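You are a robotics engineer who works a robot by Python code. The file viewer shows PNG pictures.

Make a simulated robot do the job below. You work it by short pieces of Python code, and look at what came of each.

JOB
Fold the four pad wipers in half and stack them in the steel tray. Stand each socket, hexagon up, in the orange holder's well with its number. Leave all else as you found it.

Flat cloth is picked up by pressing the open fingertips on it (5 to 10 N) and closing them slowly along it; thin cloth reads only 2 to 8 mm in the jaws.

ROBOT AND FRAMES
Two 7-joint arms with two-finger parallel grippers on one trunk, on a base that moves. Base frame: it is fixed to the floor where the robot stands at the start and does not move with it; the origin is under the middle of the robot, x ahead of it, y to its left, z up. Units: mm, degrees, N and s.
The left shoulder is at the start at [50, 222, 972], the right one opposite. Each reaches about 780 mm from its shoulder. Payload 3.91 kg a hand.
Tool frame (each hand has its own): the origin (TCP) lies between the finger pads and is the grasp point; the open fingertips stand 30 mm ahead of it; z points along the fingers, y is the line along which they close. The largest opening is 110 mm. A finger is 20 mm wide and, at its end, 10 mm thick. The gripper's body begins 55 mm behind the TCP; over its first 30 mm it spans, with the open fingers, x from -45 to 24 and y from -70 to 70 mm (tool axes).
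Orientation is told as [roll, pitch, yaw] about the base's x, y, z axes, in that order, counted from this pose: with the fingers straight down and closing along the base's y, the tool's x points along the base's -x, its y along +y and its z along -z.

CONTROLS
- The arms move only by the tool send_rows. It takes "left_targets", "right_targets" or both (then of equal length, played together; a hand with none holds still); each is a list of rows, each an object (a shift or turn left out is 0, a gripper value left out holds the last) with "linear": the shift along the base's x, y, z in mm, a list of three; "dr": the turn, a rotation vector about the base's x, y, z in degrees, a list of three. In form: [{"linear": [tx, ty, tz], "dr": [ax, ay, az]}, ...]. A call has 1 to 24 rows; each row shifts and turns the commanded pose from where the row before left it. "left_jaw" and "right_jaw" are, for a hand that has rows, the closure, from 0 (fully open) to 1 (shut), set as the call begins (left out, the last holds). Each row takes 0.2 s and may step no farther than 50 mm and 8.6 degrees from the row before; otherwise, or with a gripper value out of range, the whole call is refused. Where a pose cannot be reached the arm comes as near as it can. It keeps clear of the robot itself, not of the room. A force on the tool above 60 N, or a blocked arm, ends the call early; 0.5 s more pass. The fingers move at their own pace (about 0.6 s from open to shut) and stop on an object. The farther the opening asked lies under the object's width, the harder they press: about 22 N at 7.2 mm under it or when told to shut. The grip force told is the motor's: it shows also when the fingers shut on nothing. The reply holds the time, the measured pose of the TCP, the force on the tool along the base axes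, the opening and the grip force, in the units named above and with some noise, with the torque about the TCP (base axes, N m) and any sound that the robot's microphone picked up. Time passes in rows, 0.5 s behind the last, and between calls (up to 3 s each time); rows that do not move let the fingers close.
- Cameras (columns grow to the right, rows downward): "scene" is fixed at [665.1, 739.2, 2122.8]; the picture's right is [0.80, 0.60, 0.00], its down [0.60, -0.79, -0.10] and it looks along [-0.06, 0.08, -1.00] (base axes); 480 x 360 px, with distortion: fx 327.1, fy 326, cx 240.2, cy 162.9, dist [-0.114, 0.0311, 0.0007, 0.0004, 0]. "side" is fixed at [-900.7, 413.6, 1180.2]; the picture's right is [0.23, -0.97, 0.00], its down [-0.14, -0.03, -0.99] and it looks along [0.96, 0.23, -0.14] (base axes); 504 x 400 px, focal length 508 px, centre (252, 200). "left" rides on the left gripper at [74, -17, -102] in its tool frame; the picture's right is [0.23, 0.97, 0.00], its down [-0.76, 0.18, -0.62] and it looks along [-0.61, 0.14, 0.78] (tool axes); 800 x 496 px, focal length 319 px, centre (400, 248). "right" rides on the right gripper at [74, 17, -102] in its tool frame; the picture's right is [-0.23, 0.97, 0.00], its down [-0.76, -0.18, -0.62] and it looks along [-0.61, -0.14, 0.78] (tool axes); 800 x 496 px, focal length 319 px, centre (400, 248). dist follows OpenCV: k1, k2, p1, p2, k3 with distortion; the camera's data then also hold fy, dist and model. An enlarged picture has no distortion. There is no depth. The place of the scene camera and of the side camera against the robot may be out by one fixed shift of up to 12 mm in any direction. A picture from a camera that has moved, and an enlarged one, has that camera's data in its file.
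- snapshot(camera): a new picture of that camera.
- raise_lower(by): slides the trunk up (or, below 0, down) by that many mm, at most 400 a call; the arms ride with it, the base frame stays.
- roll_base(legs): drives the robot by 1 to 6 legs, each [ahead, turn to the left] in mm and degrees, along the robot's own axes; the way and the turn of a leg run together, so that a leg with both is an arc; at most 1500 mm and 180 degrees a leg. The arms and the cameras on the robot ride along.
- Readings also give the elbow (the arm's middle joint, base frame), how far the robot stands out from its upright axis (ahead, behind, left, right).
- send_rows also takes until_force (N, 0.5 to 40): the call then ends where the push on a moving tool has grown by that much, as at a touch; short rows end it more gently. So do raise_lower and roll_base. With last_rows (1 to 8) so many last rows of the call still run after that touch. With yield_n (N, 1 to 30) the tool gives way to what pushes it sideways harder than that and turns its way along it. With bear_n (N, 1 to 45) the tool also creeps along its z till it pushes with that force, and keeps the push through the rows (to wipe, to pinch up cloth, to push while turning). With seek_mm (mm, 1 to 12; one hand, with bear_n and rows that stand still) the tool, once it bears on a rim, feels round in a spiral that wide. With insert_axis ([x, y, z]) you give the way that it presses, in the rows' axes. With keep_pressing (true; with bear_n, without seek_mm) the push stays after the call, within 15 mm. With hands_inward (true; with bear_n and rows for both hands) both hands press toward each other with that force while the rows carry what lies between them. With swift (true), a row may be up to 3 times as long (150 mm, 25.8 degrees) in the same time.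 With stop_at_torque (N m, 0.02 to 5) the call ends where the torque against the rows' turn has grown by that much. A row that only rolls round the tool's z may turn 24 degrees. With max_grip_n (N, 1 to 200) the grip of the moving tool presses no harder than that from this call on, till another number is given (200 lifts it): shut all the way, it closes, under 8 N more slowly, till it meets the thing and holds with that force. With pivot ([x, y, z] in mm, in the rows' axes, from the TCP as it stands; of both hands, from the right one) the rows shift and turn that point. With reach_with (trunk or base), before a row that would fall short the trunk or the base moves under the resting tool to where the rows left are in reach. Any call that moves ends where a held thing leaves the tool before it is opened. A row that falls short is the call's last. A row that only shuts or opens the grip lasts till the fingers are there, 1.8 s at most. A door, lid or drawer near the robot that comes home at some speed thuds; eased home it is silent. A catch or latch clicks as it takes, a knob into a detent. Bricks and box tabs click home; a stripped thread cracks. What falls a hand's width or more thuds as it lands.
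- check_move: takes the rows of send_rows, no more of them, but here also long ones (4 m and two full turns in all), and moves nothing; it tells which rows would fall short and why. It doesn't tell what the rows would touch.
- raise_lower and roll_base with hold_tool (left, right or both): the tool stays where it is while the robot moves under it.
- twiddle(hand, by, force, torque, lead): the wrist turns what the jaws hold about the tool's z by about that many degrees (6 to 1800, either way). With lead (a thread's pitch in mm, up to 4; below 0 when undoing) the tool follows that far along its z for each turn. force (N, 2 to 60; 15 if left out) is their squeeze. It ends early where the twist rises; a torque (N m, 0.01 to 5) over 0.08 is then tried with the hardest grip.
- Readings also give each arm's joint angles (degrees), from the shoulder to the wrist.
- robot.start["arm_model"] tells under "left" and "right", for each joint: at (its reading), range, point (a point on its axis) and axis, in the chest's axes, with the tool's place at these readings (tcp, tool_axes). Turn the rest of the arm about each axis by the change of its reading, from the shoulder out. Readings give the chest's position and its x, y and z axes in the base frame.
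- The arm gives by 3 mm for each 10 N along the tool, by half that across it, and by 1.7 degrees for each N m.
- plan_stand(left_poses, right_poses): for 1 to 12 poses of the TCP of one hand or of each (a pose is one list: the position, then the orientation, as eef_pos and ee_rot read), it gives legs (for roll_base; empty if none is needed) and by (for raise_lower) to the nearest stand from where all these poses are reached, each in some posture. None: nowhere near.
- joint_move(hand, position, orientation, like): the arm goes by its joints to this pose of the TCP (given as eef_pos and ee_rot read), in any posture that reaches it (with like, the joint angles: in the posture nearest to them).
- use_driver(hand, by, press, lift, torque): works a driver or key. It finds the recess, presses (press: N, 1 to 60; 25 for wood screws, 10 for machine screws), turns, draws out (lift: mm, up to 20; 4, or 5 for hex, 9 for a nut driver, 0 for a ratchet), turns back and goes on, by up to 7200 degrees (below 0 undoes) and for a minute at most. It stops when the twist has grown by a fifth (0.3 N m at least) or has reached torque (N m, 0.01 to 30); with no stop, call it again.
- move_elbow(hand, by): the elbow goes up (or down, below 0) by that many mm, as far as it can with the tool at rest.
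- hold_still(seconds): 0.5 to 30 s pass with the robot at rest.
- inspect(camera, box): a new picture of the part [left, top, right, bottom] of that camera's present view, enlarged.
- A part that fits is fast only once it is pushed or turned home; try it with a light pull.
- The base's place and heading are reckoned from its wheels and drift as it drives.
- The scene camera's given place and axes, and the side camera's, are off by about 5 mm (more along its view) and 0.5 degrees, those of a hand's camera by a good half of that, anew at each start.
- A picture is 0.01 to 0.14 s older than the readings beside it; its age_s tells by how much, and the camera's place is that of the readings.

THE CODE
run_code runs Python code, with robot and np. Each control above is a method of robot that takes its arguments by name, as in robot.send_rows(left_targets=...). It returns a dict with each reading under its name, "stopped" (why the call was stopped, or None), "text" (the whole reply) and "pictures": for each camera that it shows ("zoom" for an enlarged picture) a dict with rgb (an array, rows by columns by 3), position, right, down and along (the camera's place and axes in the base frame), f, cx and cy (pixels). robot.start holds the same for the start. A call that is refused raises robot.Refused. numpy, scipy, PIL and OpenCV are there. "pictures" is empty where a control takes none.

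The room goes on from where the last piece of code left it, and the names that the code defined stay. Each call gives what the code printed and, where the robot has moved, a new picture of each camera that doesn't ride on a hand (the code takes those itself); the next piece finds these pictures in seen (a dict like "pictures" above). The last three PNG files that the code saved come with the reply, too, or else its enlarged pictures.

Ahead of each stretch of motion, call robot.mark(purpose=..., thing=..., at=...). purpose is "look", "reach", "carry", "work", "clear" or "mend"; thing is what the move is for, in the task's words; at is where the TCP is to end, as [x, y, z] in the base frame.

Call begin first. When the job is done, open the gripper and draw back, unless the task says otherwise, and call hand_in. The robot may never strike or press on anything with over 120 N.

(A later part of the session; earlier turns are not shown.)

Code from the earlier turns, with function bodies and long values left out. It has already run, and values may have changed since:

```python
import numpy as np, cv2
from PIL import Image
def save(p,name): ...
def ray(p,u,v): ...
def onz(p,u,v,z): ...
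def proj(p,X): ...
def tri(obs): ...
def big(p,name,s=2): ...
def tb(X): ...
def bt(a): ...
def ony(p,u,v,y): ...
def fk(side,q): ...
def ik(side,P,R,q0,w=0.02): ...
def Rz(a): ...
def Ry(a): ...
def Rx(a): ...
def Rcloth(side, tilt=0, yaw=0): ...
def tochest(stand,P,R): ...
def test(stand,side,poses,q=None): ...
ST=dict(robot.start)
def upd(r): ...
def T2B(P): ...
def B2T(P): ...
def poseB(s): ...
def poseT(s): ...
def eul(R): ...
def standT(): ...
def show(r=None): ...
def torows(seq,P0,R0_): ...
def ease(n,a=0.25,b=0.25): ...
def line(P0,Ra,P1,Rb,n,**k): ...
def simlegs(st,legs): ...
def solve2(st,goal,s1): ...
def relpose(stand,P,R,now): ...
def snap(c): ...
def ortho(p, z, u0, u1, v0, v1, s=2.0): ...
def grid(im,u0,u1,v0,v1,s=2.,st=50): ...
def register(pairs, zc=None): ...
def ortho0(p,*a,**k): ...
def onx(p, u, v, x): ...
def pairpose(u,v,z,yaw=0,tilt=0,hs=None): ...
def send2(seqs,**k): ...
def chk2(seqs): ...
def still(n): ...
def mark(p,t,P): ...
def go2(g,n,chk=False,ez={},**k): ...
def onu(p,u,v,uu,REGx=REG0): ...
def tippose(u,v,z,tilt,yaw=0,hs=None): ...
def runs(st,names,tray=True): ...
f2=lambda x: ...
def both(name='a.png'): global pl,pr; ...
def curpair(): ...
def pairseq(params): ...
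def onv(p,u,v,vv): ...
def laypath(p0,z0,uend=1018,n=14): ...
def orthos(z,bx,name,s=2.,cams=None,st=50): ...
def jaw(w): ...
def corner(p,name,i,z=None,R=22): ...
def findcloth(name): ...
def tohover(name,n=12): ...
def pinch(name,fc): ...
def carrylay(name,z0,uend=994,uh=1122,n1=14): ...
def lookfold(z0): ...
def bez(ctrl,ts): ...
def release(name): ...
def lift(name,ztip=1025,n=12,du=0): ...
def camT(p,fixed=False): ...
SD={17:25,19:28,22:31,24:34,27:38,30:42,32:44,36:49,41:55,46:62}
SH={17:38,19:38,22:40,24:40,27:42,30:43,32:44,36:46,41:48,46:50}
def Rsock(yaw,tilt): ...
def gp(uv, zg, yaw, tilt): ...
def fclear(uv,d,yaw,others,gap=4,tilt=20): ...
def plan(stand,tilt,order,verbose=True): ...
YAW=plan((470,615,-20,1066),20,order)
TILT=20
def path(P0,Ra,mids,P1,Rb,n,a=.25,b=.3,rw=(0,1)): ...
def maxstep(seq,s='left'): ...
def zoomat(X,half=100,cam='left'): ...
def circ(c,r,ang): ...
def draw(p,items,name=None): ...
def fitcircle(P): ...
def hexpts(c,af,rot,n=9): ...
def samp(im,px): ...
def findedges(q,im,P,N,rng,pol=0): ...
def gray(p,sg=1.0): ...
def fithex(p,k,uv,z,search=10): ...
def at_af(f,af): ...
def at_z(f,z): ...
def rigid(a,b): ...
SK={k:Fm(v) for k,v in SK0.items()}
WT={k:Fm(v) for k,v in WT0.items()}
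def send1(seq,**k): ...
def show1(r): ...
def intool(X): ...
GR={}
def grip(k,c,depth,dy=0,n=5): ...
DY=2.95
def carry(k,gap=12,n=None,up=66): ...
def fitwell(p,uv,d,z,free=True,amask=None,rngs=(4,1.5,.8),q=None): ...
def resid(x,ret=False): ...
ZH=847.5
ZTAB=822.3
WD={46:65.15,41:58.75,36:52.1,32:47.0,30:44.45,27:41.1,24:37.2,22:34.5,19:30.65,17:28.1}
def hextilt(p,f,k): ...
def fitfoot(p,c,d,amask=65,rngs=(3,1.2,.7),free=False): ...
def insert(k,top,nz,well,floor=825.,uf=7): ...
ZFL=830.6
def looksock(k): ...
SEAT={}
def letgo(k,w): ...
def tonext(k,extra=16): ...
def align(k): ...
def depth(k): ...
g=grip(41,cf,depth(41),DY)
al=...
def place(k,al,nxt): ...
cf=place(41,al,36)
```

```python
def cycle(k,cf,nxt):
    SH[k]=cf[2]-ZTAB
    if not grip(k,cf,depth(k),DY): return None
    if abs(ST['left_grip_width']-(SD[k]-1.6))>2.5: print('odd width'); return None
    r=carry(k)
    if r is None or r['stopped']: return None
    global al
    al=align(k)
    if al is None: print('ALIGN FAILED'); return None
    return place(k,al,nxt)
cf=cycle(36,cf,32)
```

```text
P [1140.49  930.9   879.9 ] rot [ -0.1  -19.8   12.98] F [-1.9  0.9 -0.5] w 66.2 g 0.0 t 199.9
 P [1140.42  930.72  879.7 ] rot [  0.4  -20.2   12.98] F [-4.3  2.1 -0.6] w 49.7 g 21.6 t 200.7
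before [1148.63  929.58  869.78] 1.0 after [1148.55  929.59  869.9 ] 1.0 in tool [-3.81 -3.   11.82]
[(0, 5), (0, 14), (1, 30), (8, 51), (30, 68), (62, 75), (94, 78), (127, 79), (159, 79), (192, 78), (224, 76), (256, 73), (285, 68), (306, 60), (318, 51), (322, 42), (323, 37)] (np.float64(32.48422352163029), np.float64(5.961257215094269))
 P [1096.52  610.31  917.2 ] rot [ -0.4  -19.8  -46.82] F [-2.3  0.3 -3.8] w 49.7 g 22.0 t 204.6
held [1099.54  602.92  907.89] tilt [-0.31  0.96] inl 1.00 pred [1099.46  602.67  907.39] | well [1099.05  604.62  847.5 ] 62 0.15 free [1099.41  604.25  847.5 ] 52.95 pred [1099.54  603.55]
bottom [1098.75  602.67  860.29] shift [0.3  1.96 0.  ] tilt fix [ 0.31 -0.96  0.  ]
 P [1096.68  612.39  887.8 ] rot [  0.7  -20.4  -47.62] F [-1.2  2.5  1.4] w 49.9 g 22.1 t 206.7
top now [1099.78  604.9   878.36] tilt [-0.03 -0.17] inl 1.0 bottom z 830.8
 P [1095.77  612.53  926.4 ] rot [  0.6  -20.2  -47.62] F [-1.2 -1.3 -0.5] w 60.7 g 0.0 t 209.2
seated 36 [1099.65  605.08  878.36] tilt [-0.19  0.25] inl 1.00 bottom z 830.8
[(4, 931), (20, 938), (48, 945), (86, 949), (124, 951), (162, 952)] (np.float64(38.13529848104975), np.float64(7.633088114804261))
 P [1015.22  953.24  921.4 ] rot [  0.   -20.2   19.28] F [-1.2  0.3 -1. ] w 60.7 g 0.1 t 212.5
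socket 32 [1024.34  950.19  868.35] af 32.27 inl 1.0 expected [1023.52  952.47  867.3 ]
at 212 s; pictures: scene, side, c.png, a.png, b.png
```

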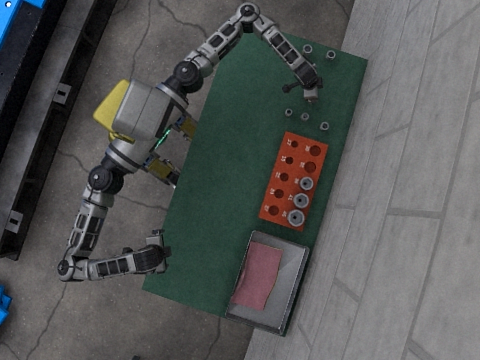

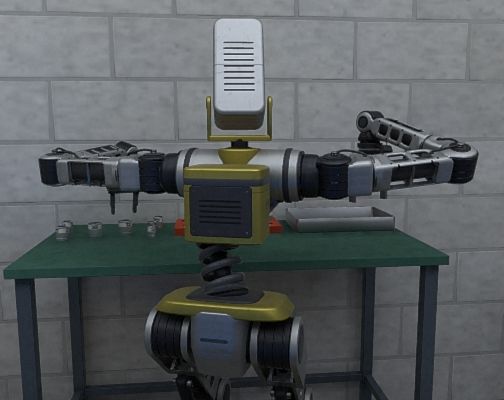

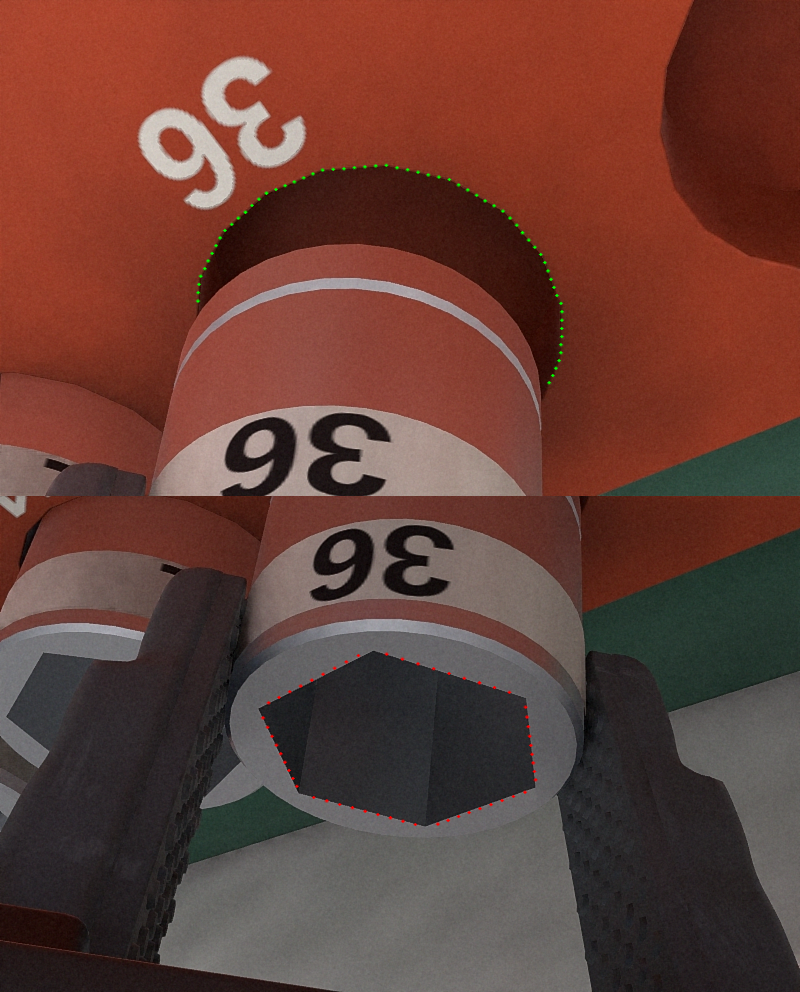

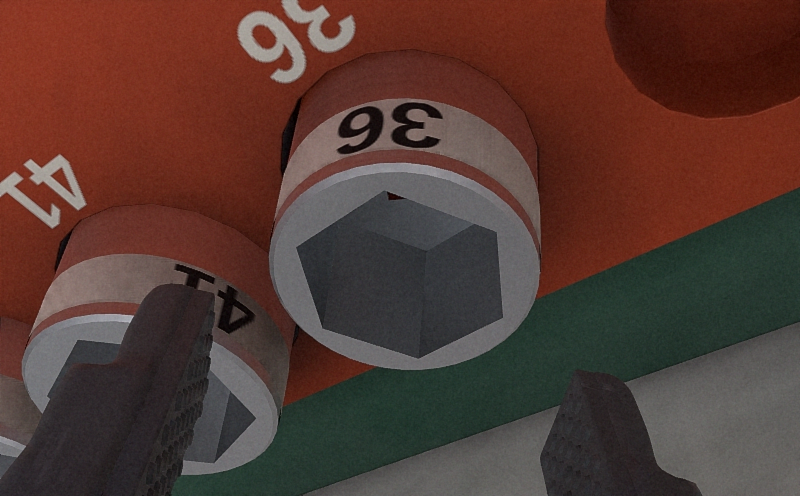

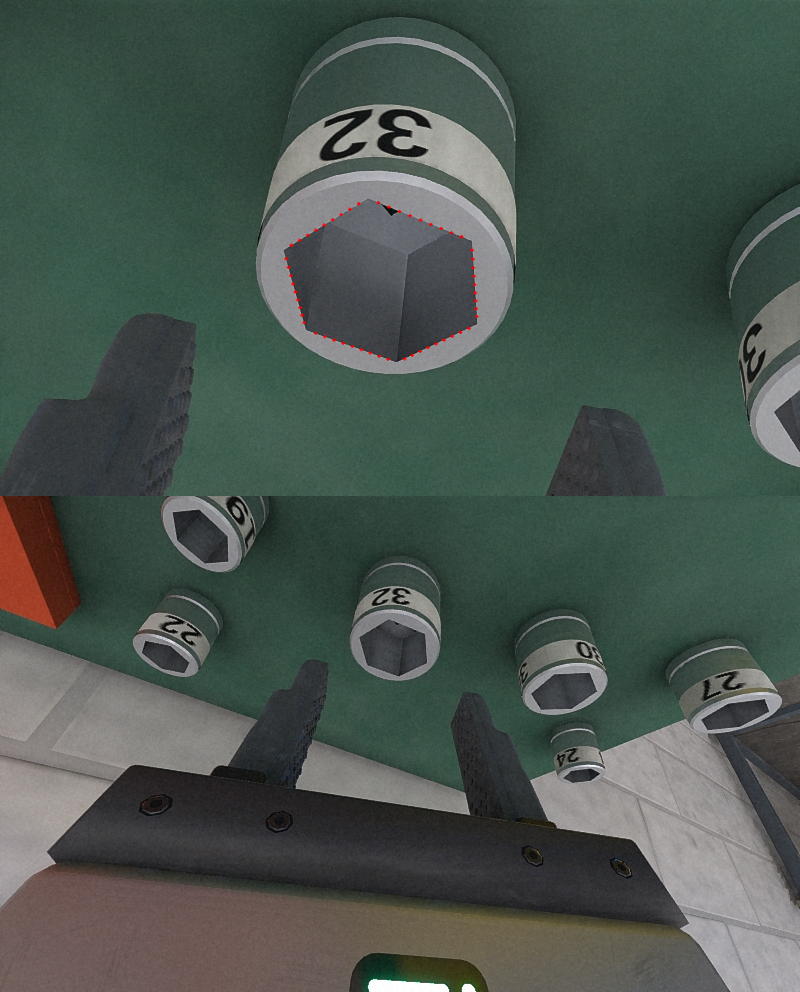

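```python
_align=align
def align(k):
    G=GR[k]; P,R=poseT('left'); top=P+R@G['tool']
    zz=zoomat(top,130 if k>25 else 100); f=fithex(zz,k,top[:2],top[2],3); t=hextilt(zz,f,k)
    zw=zoomat([*(WT[k]+Rz(YAW[k][1])[:2,:2]@[-WD[k]*.3,0]),ZH],110 if k>25 else 80)
    w=fitwell(zw,WT[k],WD[k],ZH,False,amask=100); wf=fitwell(zw,w['c'][:2],WD[k],ZH,True,amask=100,rngs=(1.,.7))
    print('held',t[0],'tilt',t[1],'inl %.2f'%t[2],'pred',top,'| well',w['c'],w['n'],'%.2f'%w['res'],'free',wf['c'],'%.2f'%wf['d'],'pred',WT[k])
    a=draw(zw,[(w['E'],(0,255,0))]); b=draw(zz,[(hexpts(t[0],k,f['rot'])[0],(255,0,0))]); Image.fromarray(np.vstack([a,b])).save('c.png')
    ok=t[2]>.75 and w['n']>=25 and w['res']<.25 and np.linalg.norm(t[0]-top)<3 and np.linalg.norm(w['c'][:2]-WT[k])<4 and np.abs(t[1]).max()<2.5
    c=w['c'][:2] if abs(wf['d']-WD[k])>1.5 else (w['c'][:2]+wf['c'][:2])/2
    n=t[3]+[-0.002,-0.003,0]
    return (t[0],n/np.linalg.norm(n),c) if ok else None
pl=snap('left')
for k in (30,27,22,19):
    f=fithex(pl,k,SK[k],ZTAB+SH[k]+.7,5); print(k,at_af(f,k),f['inl'],SK[k])
cf=cycle(32,cf,30)
```

```text
30 [ 996.34 1044.81  865.93] 0.6851851851851852 [ 996.81 1046.05]
27 [ 952.66 1140.59  864.05] 0.6111111111111112 [ 953.91 1140.35]
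22 [1109.87  846.57  864.41] 0.5925925925925926 [1105.78  847.63]
19 [1024.38  860.4   862.77] 0.9629629629629629 [1021.78  862.29]
 P [1016.73  950.19  878.4 ] rot [  0.1  -19.7   18.78] F [-1.6  0.   0.8] w 60.7 g 0.1 t 213.9
 P [1016.59  950.67  878.3 ] rot [  0.1  -19.7   18.78] F [-1.6  1.4  0.2] w 44.5 g 21.5 t 214.6
before [1024.47  950.36  868.25] 1.0 after [1024.65  950.06  868.32] 1.0 in tool [-3.63 -3.2  11.89]
[(0, 5), (0, 16), (1, 34), (11, 58), (40, 73), (73, 78), (106, 79), (139, 79), (172, 78), (205, 75), (238, 70), (263, 63), (278, 52), (282, 42), (282, 37)] (np.float64(33.13220837984293), np.float64(6.584731253804203))
 P [1096.15  678.74  915.2 ] rot [  0.2  -20.   -39.72] F [-1.4  0.8 -3. ] w 44.5 g 21.7 t 218.0
held [1099.89  671.87  905.64] tilt [-0.25 -0.26] inl 1.00 pred [1099.89  671.53  905.26] | well [1099.44  673.4   847.5 ] 65 0.13 free [1099.86  673.06  847.5 ] 47.87 pred [1099.68  672.35]
bottom [1100.2   671.81  859.62] shift [-0.55  1.42  0.  ] tilt fix [ 0.07  0.38 -0.  ]
 P [1095.99  679.98  886.3 ] rot [  0.1  -20.1  -39.62] F [-2.3 -0.4  3.1] w 44.5 g 22.3 t 220.1
top now [1099.78  672.96  876.73] tilt [-0.33 -0.16] inl 1.0 bottom z 830.7
 P [1095.68  680.85  926.6 ] rot [  0.1  -20.   -39.72] F [-2.4  0.  -0.5] w 57.4 g 0.1 t 221.9
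seated 32 [1099.85  672.92  876.8 ] tilt [-0.22  0.23] inl 1.00 bottom z 830.8
[(4, 931), (19, 938), (45, 944), (83, 948), (121, 951), (159, 952)] (np.float64(38.11068516310317), np.float64(7.511541744637916))
 P [ 988.91 1044.13  920.6 ] rot [ -0.3  -19.9   30.58] F [-1.6  0.2 -0.9] w 57.4 g 0.1 t 225.0
socket 30 [ 996.68 1044.09  867.48] af 30.28 inl 1.0 expected [ 996.81 1046.05  866.3 ]
at 225 s; pictures: scene, side, c.png, a.png, b.png
```

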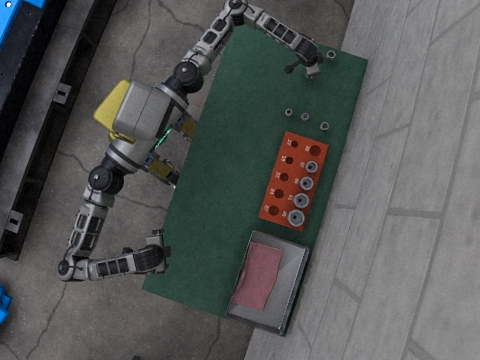

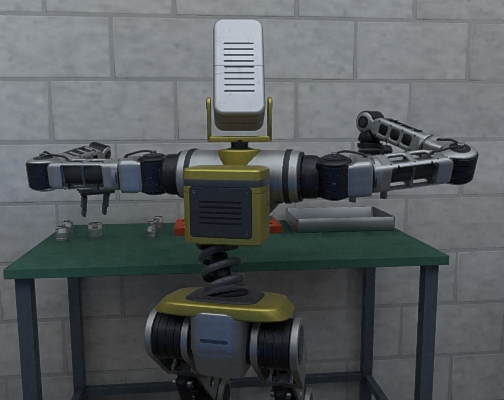

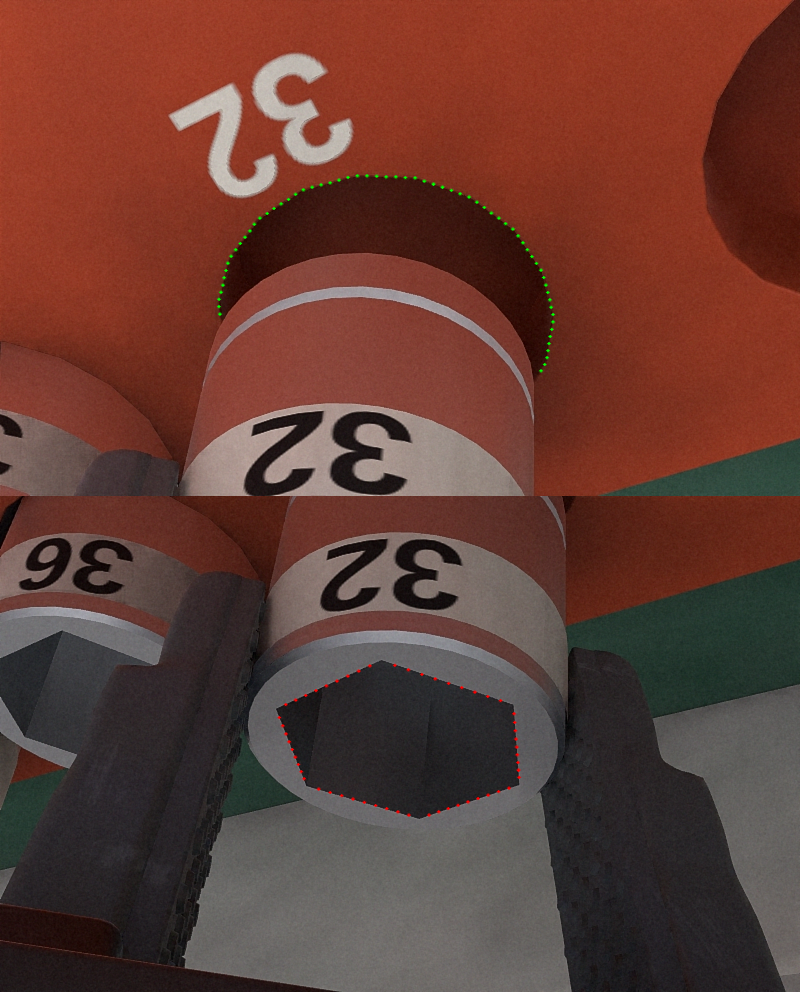

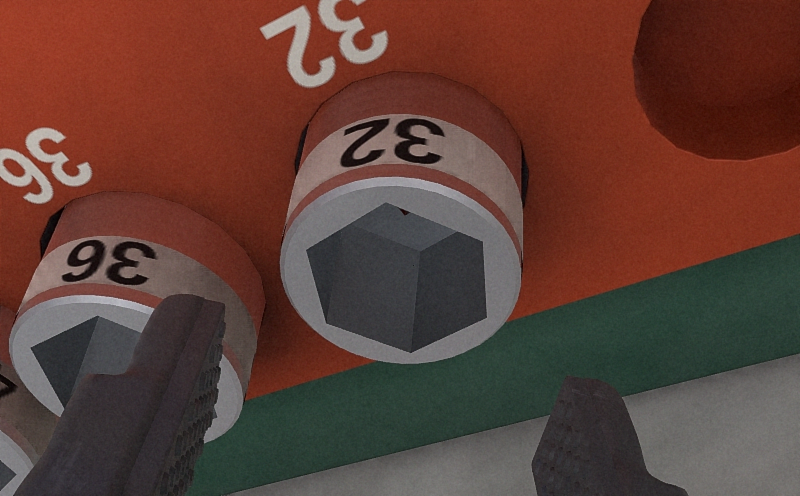

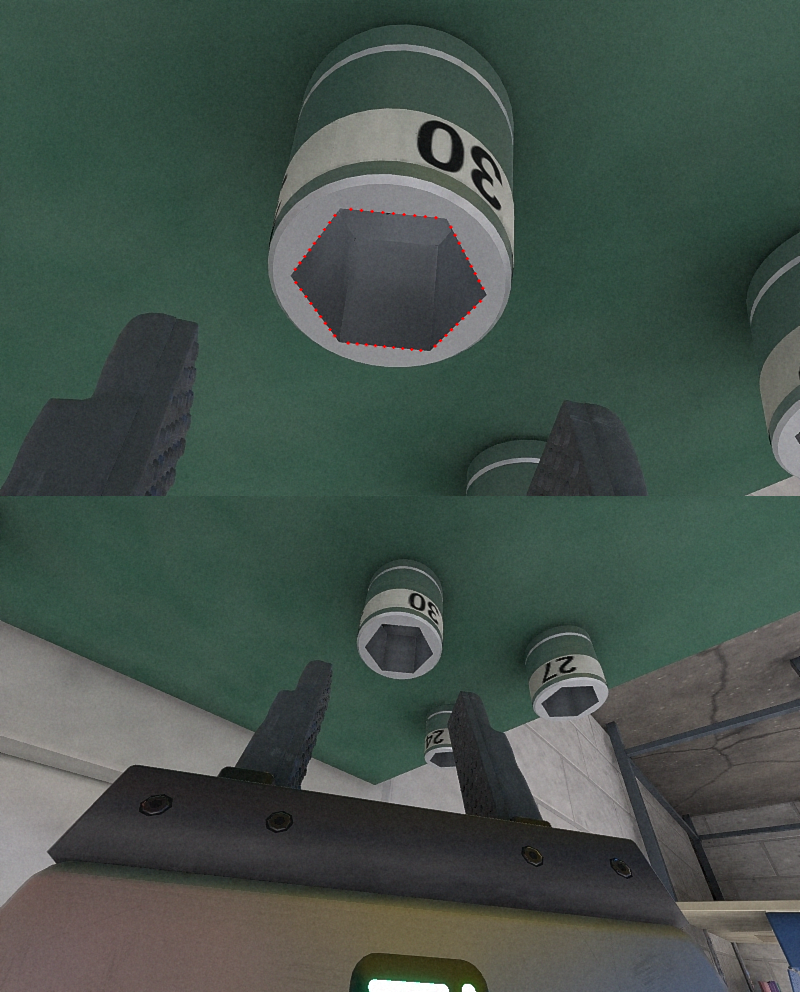

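```python
YAW[30]=(YAW[30][0],-26)
SH.update({27:44,24:42.6,22:41.8,19:40.5,17:39.6}); SK[22]=np.array([1108,846.3]); SK[19]=np.array([1023.8,860.6]); SK[17]=SK[17]+[1.5,-1.5]; SK[27]=np.array([953,1139.])
cf=cycle(30,cf,27)
```

```text
P [ 988.89 1042.42  876.9 ] rot [  0.3  -20.    30.88] F [-0.3  1.2  0.6] w 57.4 g 0.1 t 226.3
 P [ 988.72 1042.81  877.  ] rot [  0.3  -20.    30.98] F [-1.   1.7  0.5] w 42.1 g 21.8 t 227.1
before [ 996.67 1044.3   867.37] 1.0 after [ 996.84 1044.22  867.38] 1.0 in tool [-3.93 -3.03 11.66]
[(0, 5), (0, 16), (1, 33), (11, 56), (38, 71), (71, 77), (105, 79), (139, 79), (172, 78), (206, 77), (240, 74), (271, 69), (295, 62), (309, 52), (313, 42), (314, 37)] (np.float64(33.787698555305425), np.float64(6.01383714088035))
 P [1094.66  746.75  913.7 ] rot [ -0.   -19.9  -25.62] F [-2.4  0.3 -3.7] w 42.1 g 22.2 t 230.7
held [1100.21  740.87  904.34] tilt [-0.22  0.18] inl 1.00 pred [1100.26  740.7   904.08] | well [1100.31  741.96  847.5 ] 63 0.13 free [1100.73  741.73  847.5 ] 45.23 pred [1099.83  741.15]
bottom [1100.16  740.84  859.26] shift [0.36 1.01 0.  ] tilt fix [ 0.05 -0.06  0.  ]
 P [1094.97  748.12  885.1 ] rot [  0.1  -20.   -25.62] F [-0.7  0.7  1.9] w 42.1 g 22.0 t 232.8
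top now [1100.35  742.35  875.7 ] tilt [-0.22  0.07] inl 1.0 bottom z 830.6
 P [1094.66  748.14  927.5 ] rot [ -0.   -19.9  -25.62] F [-1.6  1.  -0.5] w 54.2 g 0.1 t 234.9
seated 30 [1100.29  742.1   875.62] tilt [-0.26 -0.03] inl 1.00 bottom z 830.5
[(4, 931), (18, 938), (44, 943), (80, 948), (118, 950), (157, 952)] (np.float64(38.77191307037652), np.float64(6.8012388268274275))
 P [ 945.65 1136.41  920.3 ] rot [ -0.1  -20.3   42.98] F [-2.2  1.2 -1.3] w 54.2 g 0.1 t 238.3
socket 27 [ 953.78 1139.43  865.9 ] af 26.91 inl 1.0 expected [ 953.  1139.   866.3]
at 238 s; pictures: scene, side, c.png, a.png, b.png
```

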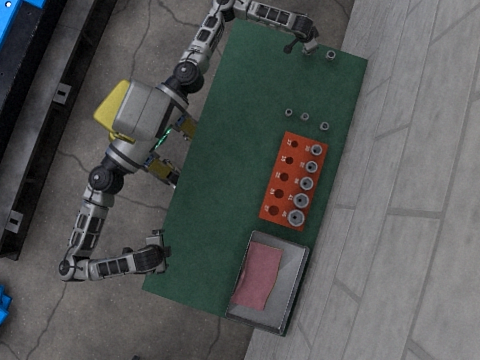

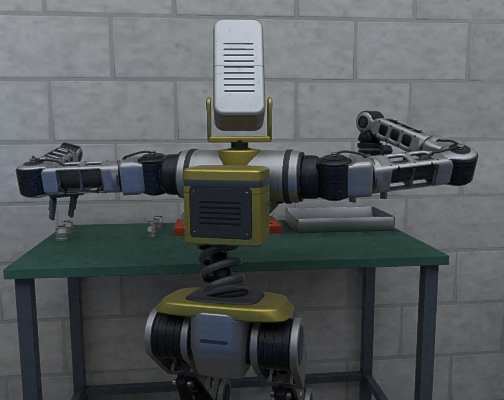

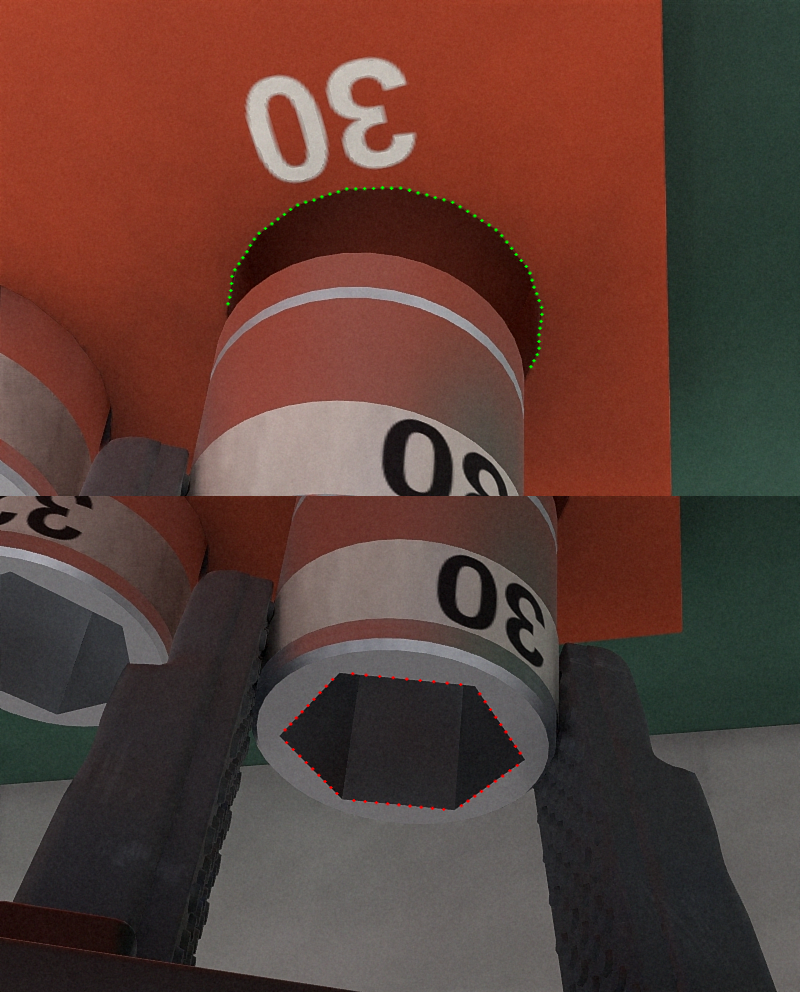

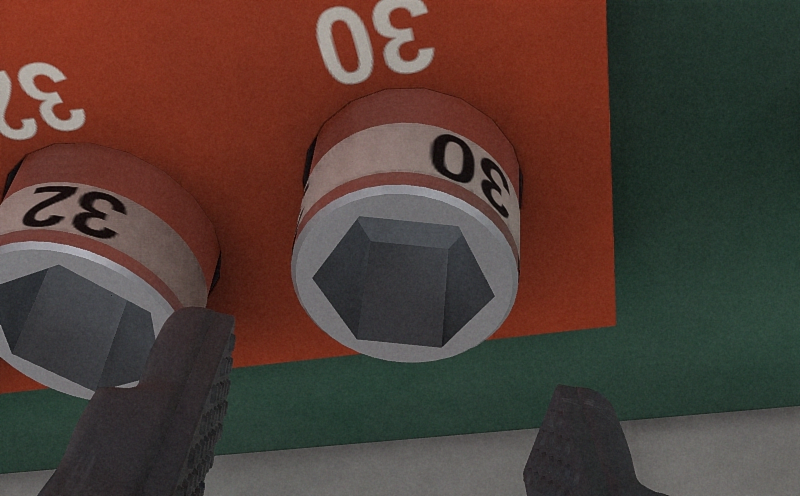

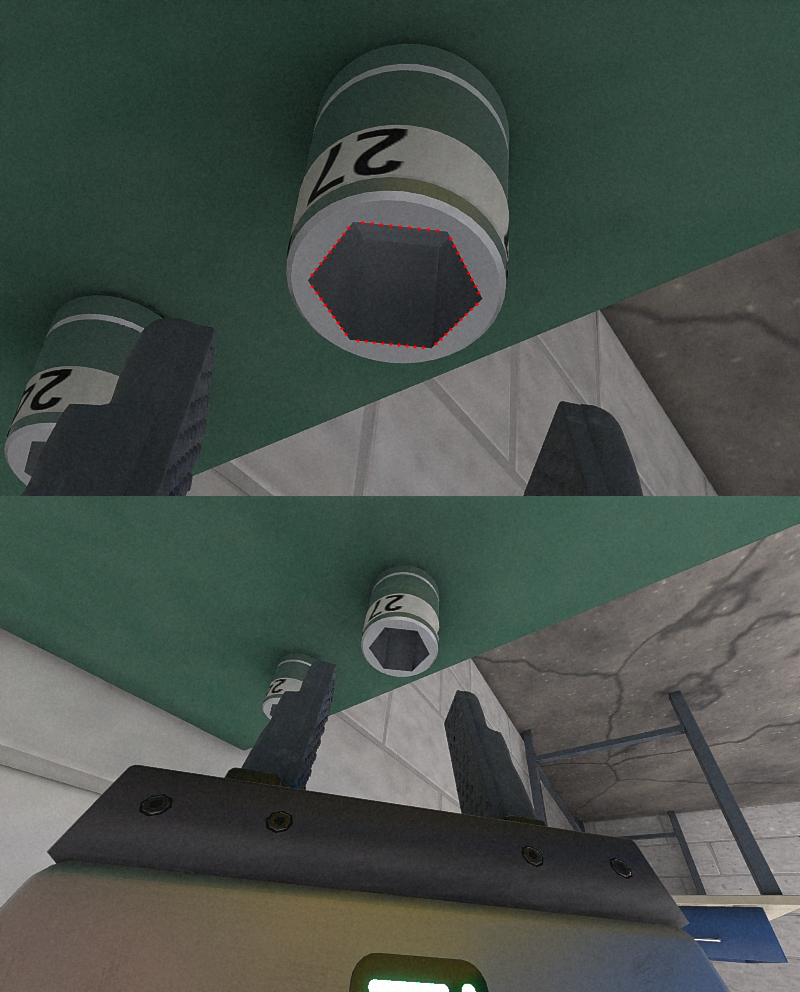

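```python
SIDEPICS={}
_letgo=letgo
def letgo(k,w):
    ok=_letgo(k,w); SIDEPICS[k]=snap('left'); return ok
cf=cycle(27,cf,24)
save(SIDEPICS[27],'c.png')
```

```text
P [ 946.1  1135.91  875.9 ] rot [  0.1  -19.9   42.78] F [-1.6  2.   0.4] w 54.2 g 0.0 t 239.6
 P [ 945.95 1136.08  876.  ] rot [  0.1  -19.9   42.78] F [-1.5  1.8  0.1] w 38.3 g 22.1 t 240.8
before [ 953.83 1139.69  865.98] 0.9814814814814815 after [ 954.15 1139.37  866.01] 1.0 in tool [-4.36 -3.17 12.2 ]
[(0, 6), (0, 15), (2, 30), (12, 48), (34, 61), (66, 69), (104, 74), (146, 76), (189, 78), (231, 79), (274, 79), (316, 79), (358, 79), (401, 78), (443, 77), (486, 75), (528, 73), (566, 70), (598, 66), (625, 62), (645, 56), (658, 50), (664, 43), (665, 37)] (np.float64(42.4462703190633), np.float64(5.740549621811183))
 P [1009.26  472.39  913.2 ] rot [  0.3  -19.9  -39.02] F [-1.9  0.6 -1.7] w 38.3 g 22.1 t 246.1
held [1013.99  464.91  903.64] tilt [-0.11 -0.04] inl 0.98 pred [1013.72  464.77  903.2 ] | well [1013.02  466.44  847.5 ] 66 0.08 free [1013.25  466.28  847.5 ] 41.55 pred [1013.65  466.13]
bottom [1014.11  464.95  859.94] shift [-0.97  1.41  0.  ] tilt fix [-0.06  0.16  0.  ]
 P [1008.71  474.85  884.  ] rot [  0.   -19.8  -38.82] F [-3.1  1.4  4.6] w 38.3 g 21.7 t 248.2
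top now [1013.41  467.43  874.5 ] tilt [-0.3   0.12] inl 0.9848484848484849 bottom z 830.8
 P [1008.71  474.85  926.1 ] rot [  0.   -19.8  -38.92] F [-1.5  0.4  0.7] w 51.3 g 0.1 t 250.7
seated 27 [1013.08  467.35  874.62] tilt [-0.27  0.2 ] inl 1.00 bottom z 830.9
[(5, 929), (16, 933), (35, 938), (61, 941), (96, 945), (138, 948)] (np.float64(42.11542957529285), np.float64(5.119800504850521))
 P [1044.14 1145.21  919.5 ] rot [ -0.1  -20.1   36.88] F [-1.9  0.2 -0.1] w 51.3 g 0.0 t 255.4
socket 24 [1053.04 1147.9   864.89] af 24.00 inl 1.0 expected [1052.4 1148.   864.9]
at 255 s; pictures: scene, side, a.png, b.png, c.png
```

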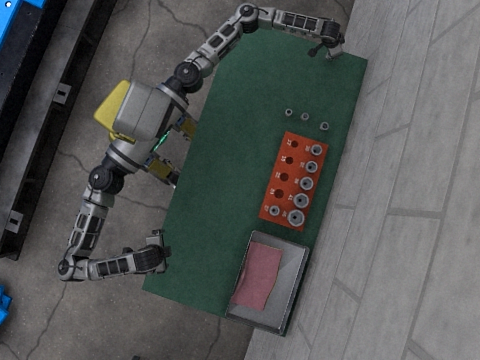

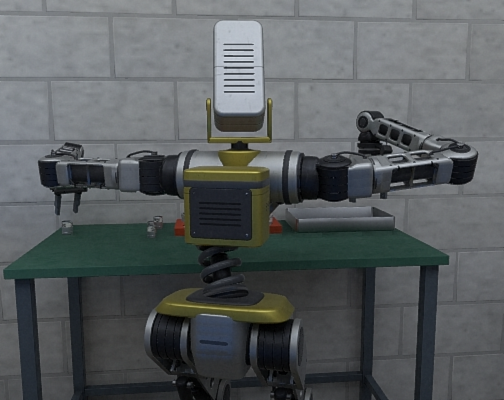

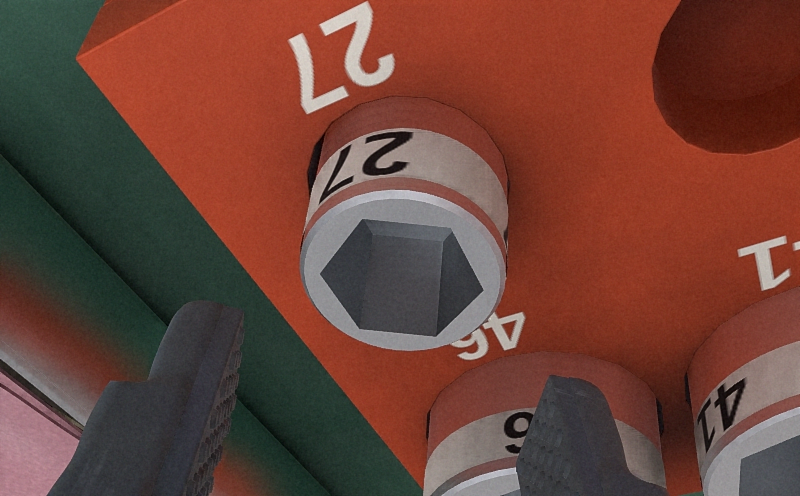

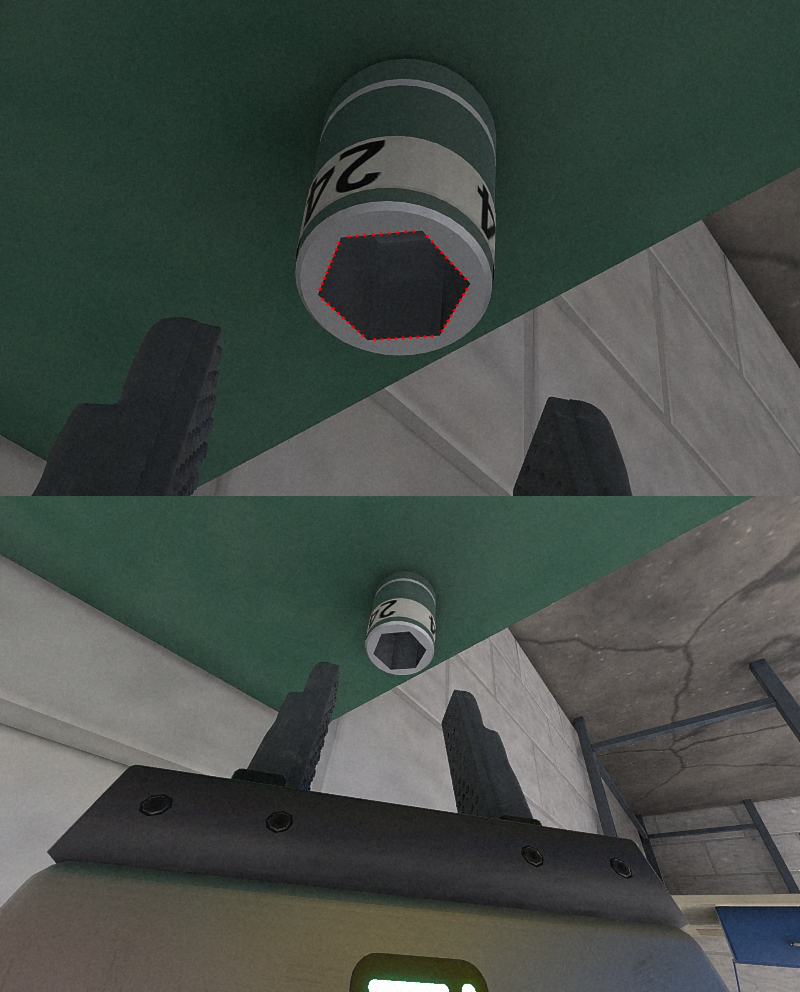

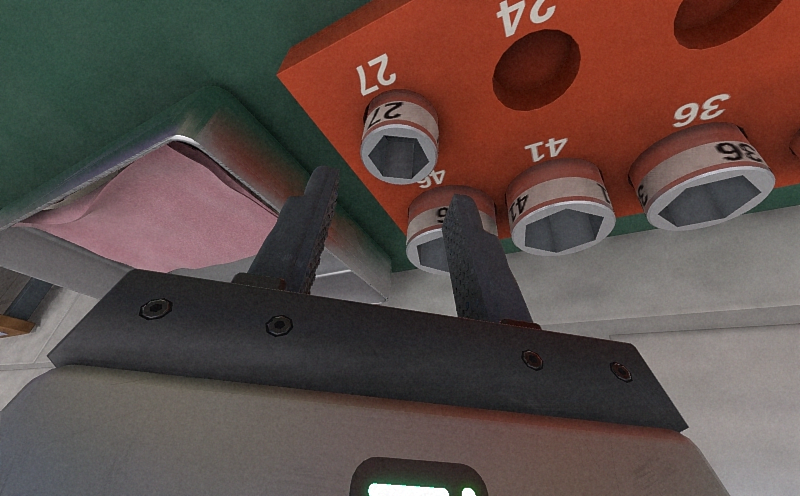

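```python
cf=cycle(24,cf,22)
```

```text
P [1045.43 1145.79  875.7 ] rot [  0.   -20.1   37.28] F [-3.1  0.7  0. ] w 51.3 g 0.0 t 256.7
 P [1045.28 1145.95  875.7 ] rot [ -0.1  -20.1   37.38] F [-3.2  0.9  0.1] w 34.4 g 22.7 t 257.5
before [1053.16 1148.11  864.73] 1.0 after [1053.24 1147.97  864.93] 1.0 in tool [-3.39 -3.2  12.71]
[(0, 6), (0, 14), (1, 27), (8, 45), (28, 59), (56, 68), (91, 73), (130, 76), (169, 78), (208, 79), (247, 79), (286, 79), (325, 79), (364, 78), (403, 77), (442, 75), (481, 73), (516, 70), (545, 66), (569, 61), (587, 56), (599, 49), (604, 43), (605, 37)] (np.float64(39.00558552251526), np.float64(4.935863799154341))
 P [1009.74  541.35  913.2 ] rot [  0.   -19.5  -33.22] F [-1.5 -0.4 -1.7] w 34.4 g 22.3 t 262.8
held [1014.27  534.74  902.76] tilt [0.39 0.53] inl 1.00 pred [1014.21  534.59  902.35] | well [1013.31  535.25  847.5 ] 66 0.10 free [1013.59  535.11  847.5 ] 37.70 pred [1013.79  534.93]
bottom [1013.96  535.16  860.14] shift [-0.51  0.02  0.  ] tilt fix [-0.56 -0.42  0.  ]
 P [1009.23  542.51  883.6 ] rot [ -0.3  -20.4  -33.12] F [-1.8  1.6  4.5] w 34.4 g 22.3 t 264.8
top now [1014.17  535.73  873.27] tilt [-0.25  0.07] inl 0.9545454545454546 bottom z 830.6
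 P [1009.16  542.32  926.2 ] rot [ -0.3  -20.4  -33.12] F [-1.2 -0.2 -0.3] w 47.3 g 0.1 t 266.9
seated 24 [1014.04  535.48  873.25] tilt [-0.18  0.06] inl 1.00 bottom z 830.6
[(4, 931), (21, 939), (52, 946), (90, 950), (128, 952), (166, 952)] (np.float64(38.07907806855704), np.float64(4.757696410308811))
 P [1100.74  848.81  918.6 ] rot [  0.2  -19.8    4.78] F [-1.8  1.1  0.4] w 47.3 g 0.0 t 269.8
socket 22 [1108.48  846.49  864.28] af 22.03 inl 1.0 expected [1108.   846.3  864.1]
at 270 s; pictures: scene, side, c.png, a.png, b.png
```

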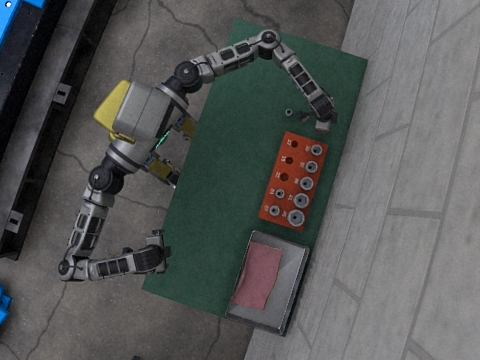

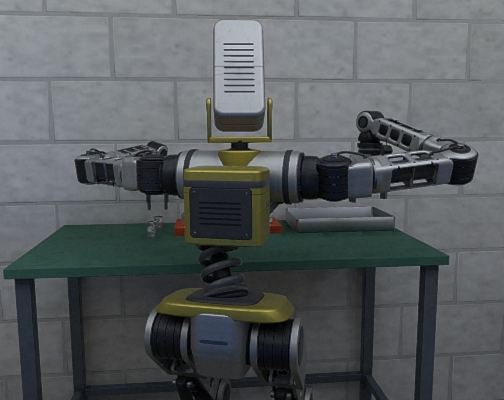

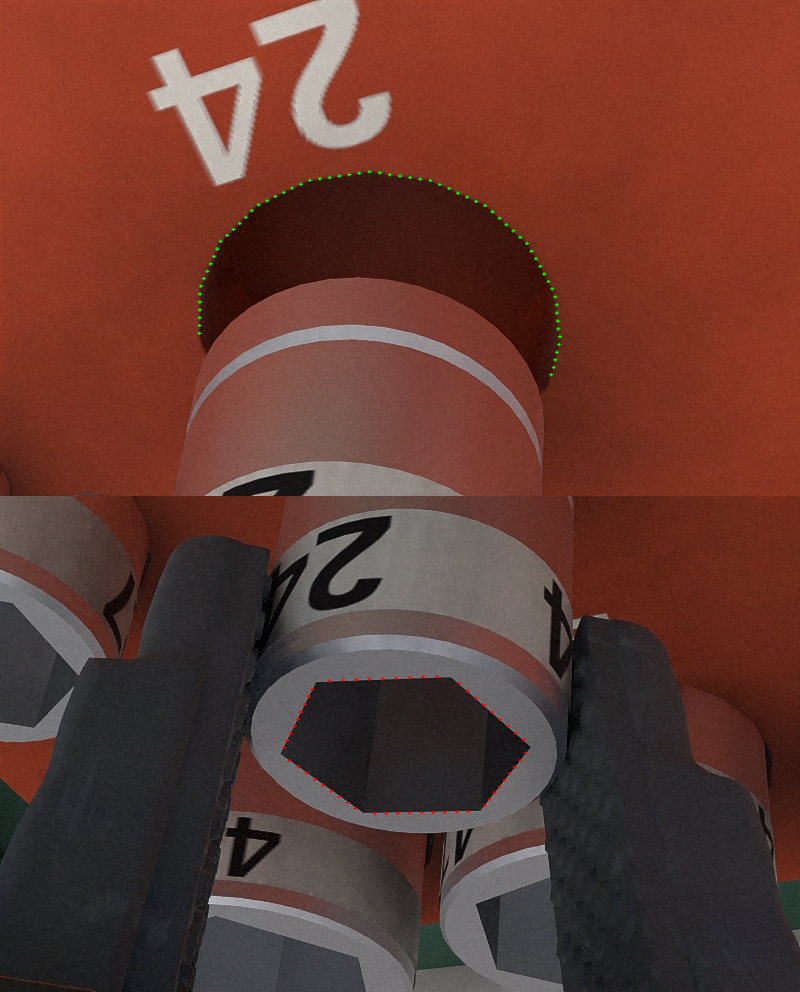

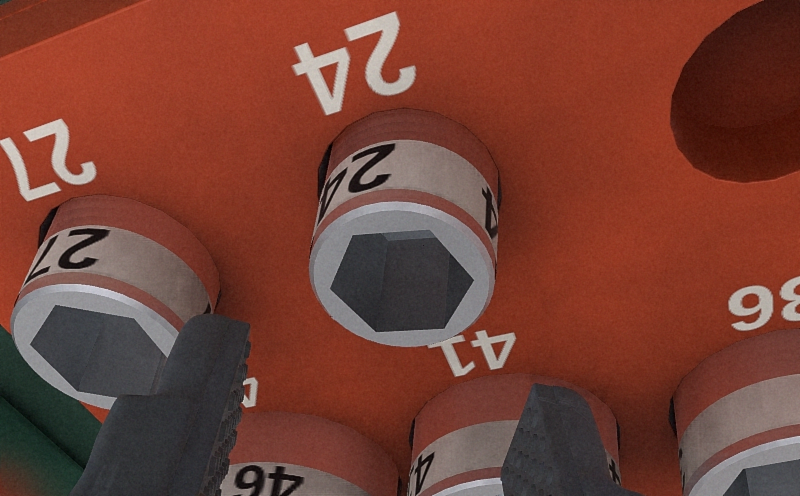

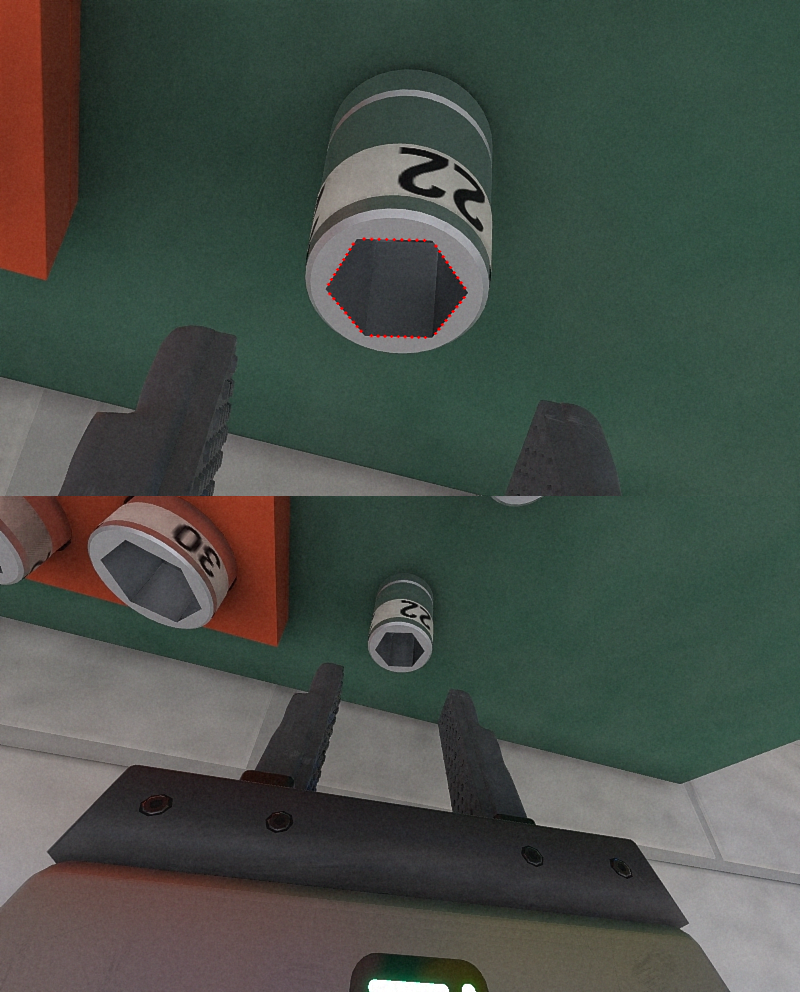

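```python
cf=cycle(22,cf,19)
```

```text
P [1100.32  848.54  876.  ] rot [ -0.1  -20.5    4.88] F [-2.5  1.4  0.5] w 47.3 g 0.0 t 271.2
 P [1100.27  848.99  876.  ] rot [ -0.1  -20.5    5.28] F [-2.2  2.   0.8] w 31.3 g 22.1 t 272.0
before [1108.66  846.95  864.04] 1.0 after [1108.69  846.67  864.08] 1.0 in tool [-3.48 -3.06 14.03]
[(0, 5), (0, 17), (2, 37), (13, 61), (43, 74), (76, 78), (109, 79), (143, 78), (176, 76), (209, 72), (235, 64), (251, 53), (256, 42), (256, 37)] (np.float64(33.19418416804864), np.float64(3.768635349006595))
 P [1007.71  608.81  912.6 ] rot [ -0.1  -19.4  -26.12] F [-1.7  0.5 -1.3] w 31.3 g 21.9 t 275.2
held [1013.54  602.64  900.81] tilt [0.25 0.98] inl 1.00 pred [1013.48  602.55  900.53] | well [1013.95  604.11  847.5 ] 64 0.08 free [1014.31  603.96  847.5 ] 35.15 pred [1013.94  603.73]
bottom [1012.91  602.94  859.03] shift [1.22 1.09 0.  ] tilt fix [-0.42 -0.87  0.  ]
 P [1008.87  610.4   883.9 ] rot [ -0.2  -20.8  -26.12] F [-1.2  0.   3.7] w 31.3 g 22.0 t 277.2
top now [1015.11  604.    872.25] tilt [-0.48 -0.12] inl 0.9545454545454546 bottom z 830.5
 P [1008.41  611.43  926.6 ] rot [ -0.3  -20.8  -26.02] F [-1.8  0.6  1.4] w 44.3 g 0.0 t 279.3
seated 22 [1015.06  603.83  872.43] tilt [-0.28  0.1 ] inl 1.00 bottom z 830.6
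[(4, 932), (24, 942), (60, 949), (96, 951), (133, 952), (170, 949)] (np.float64(36.60516697763542), np.float64(4.933743939071846))
 P [1015.68  862.26  917.4 ] rot [  0.2  -20.1    6.78] F [-0.4  1.6  0.3] w 44.3 g 0.1 t 281.8
socket 19 [1023.43  860.46  862.64] af 18.98 inl 1.0 expected [1023.8  860.6  862.8]
at 282 s; pictures: scene, side, c.png, a.png, b.png
```

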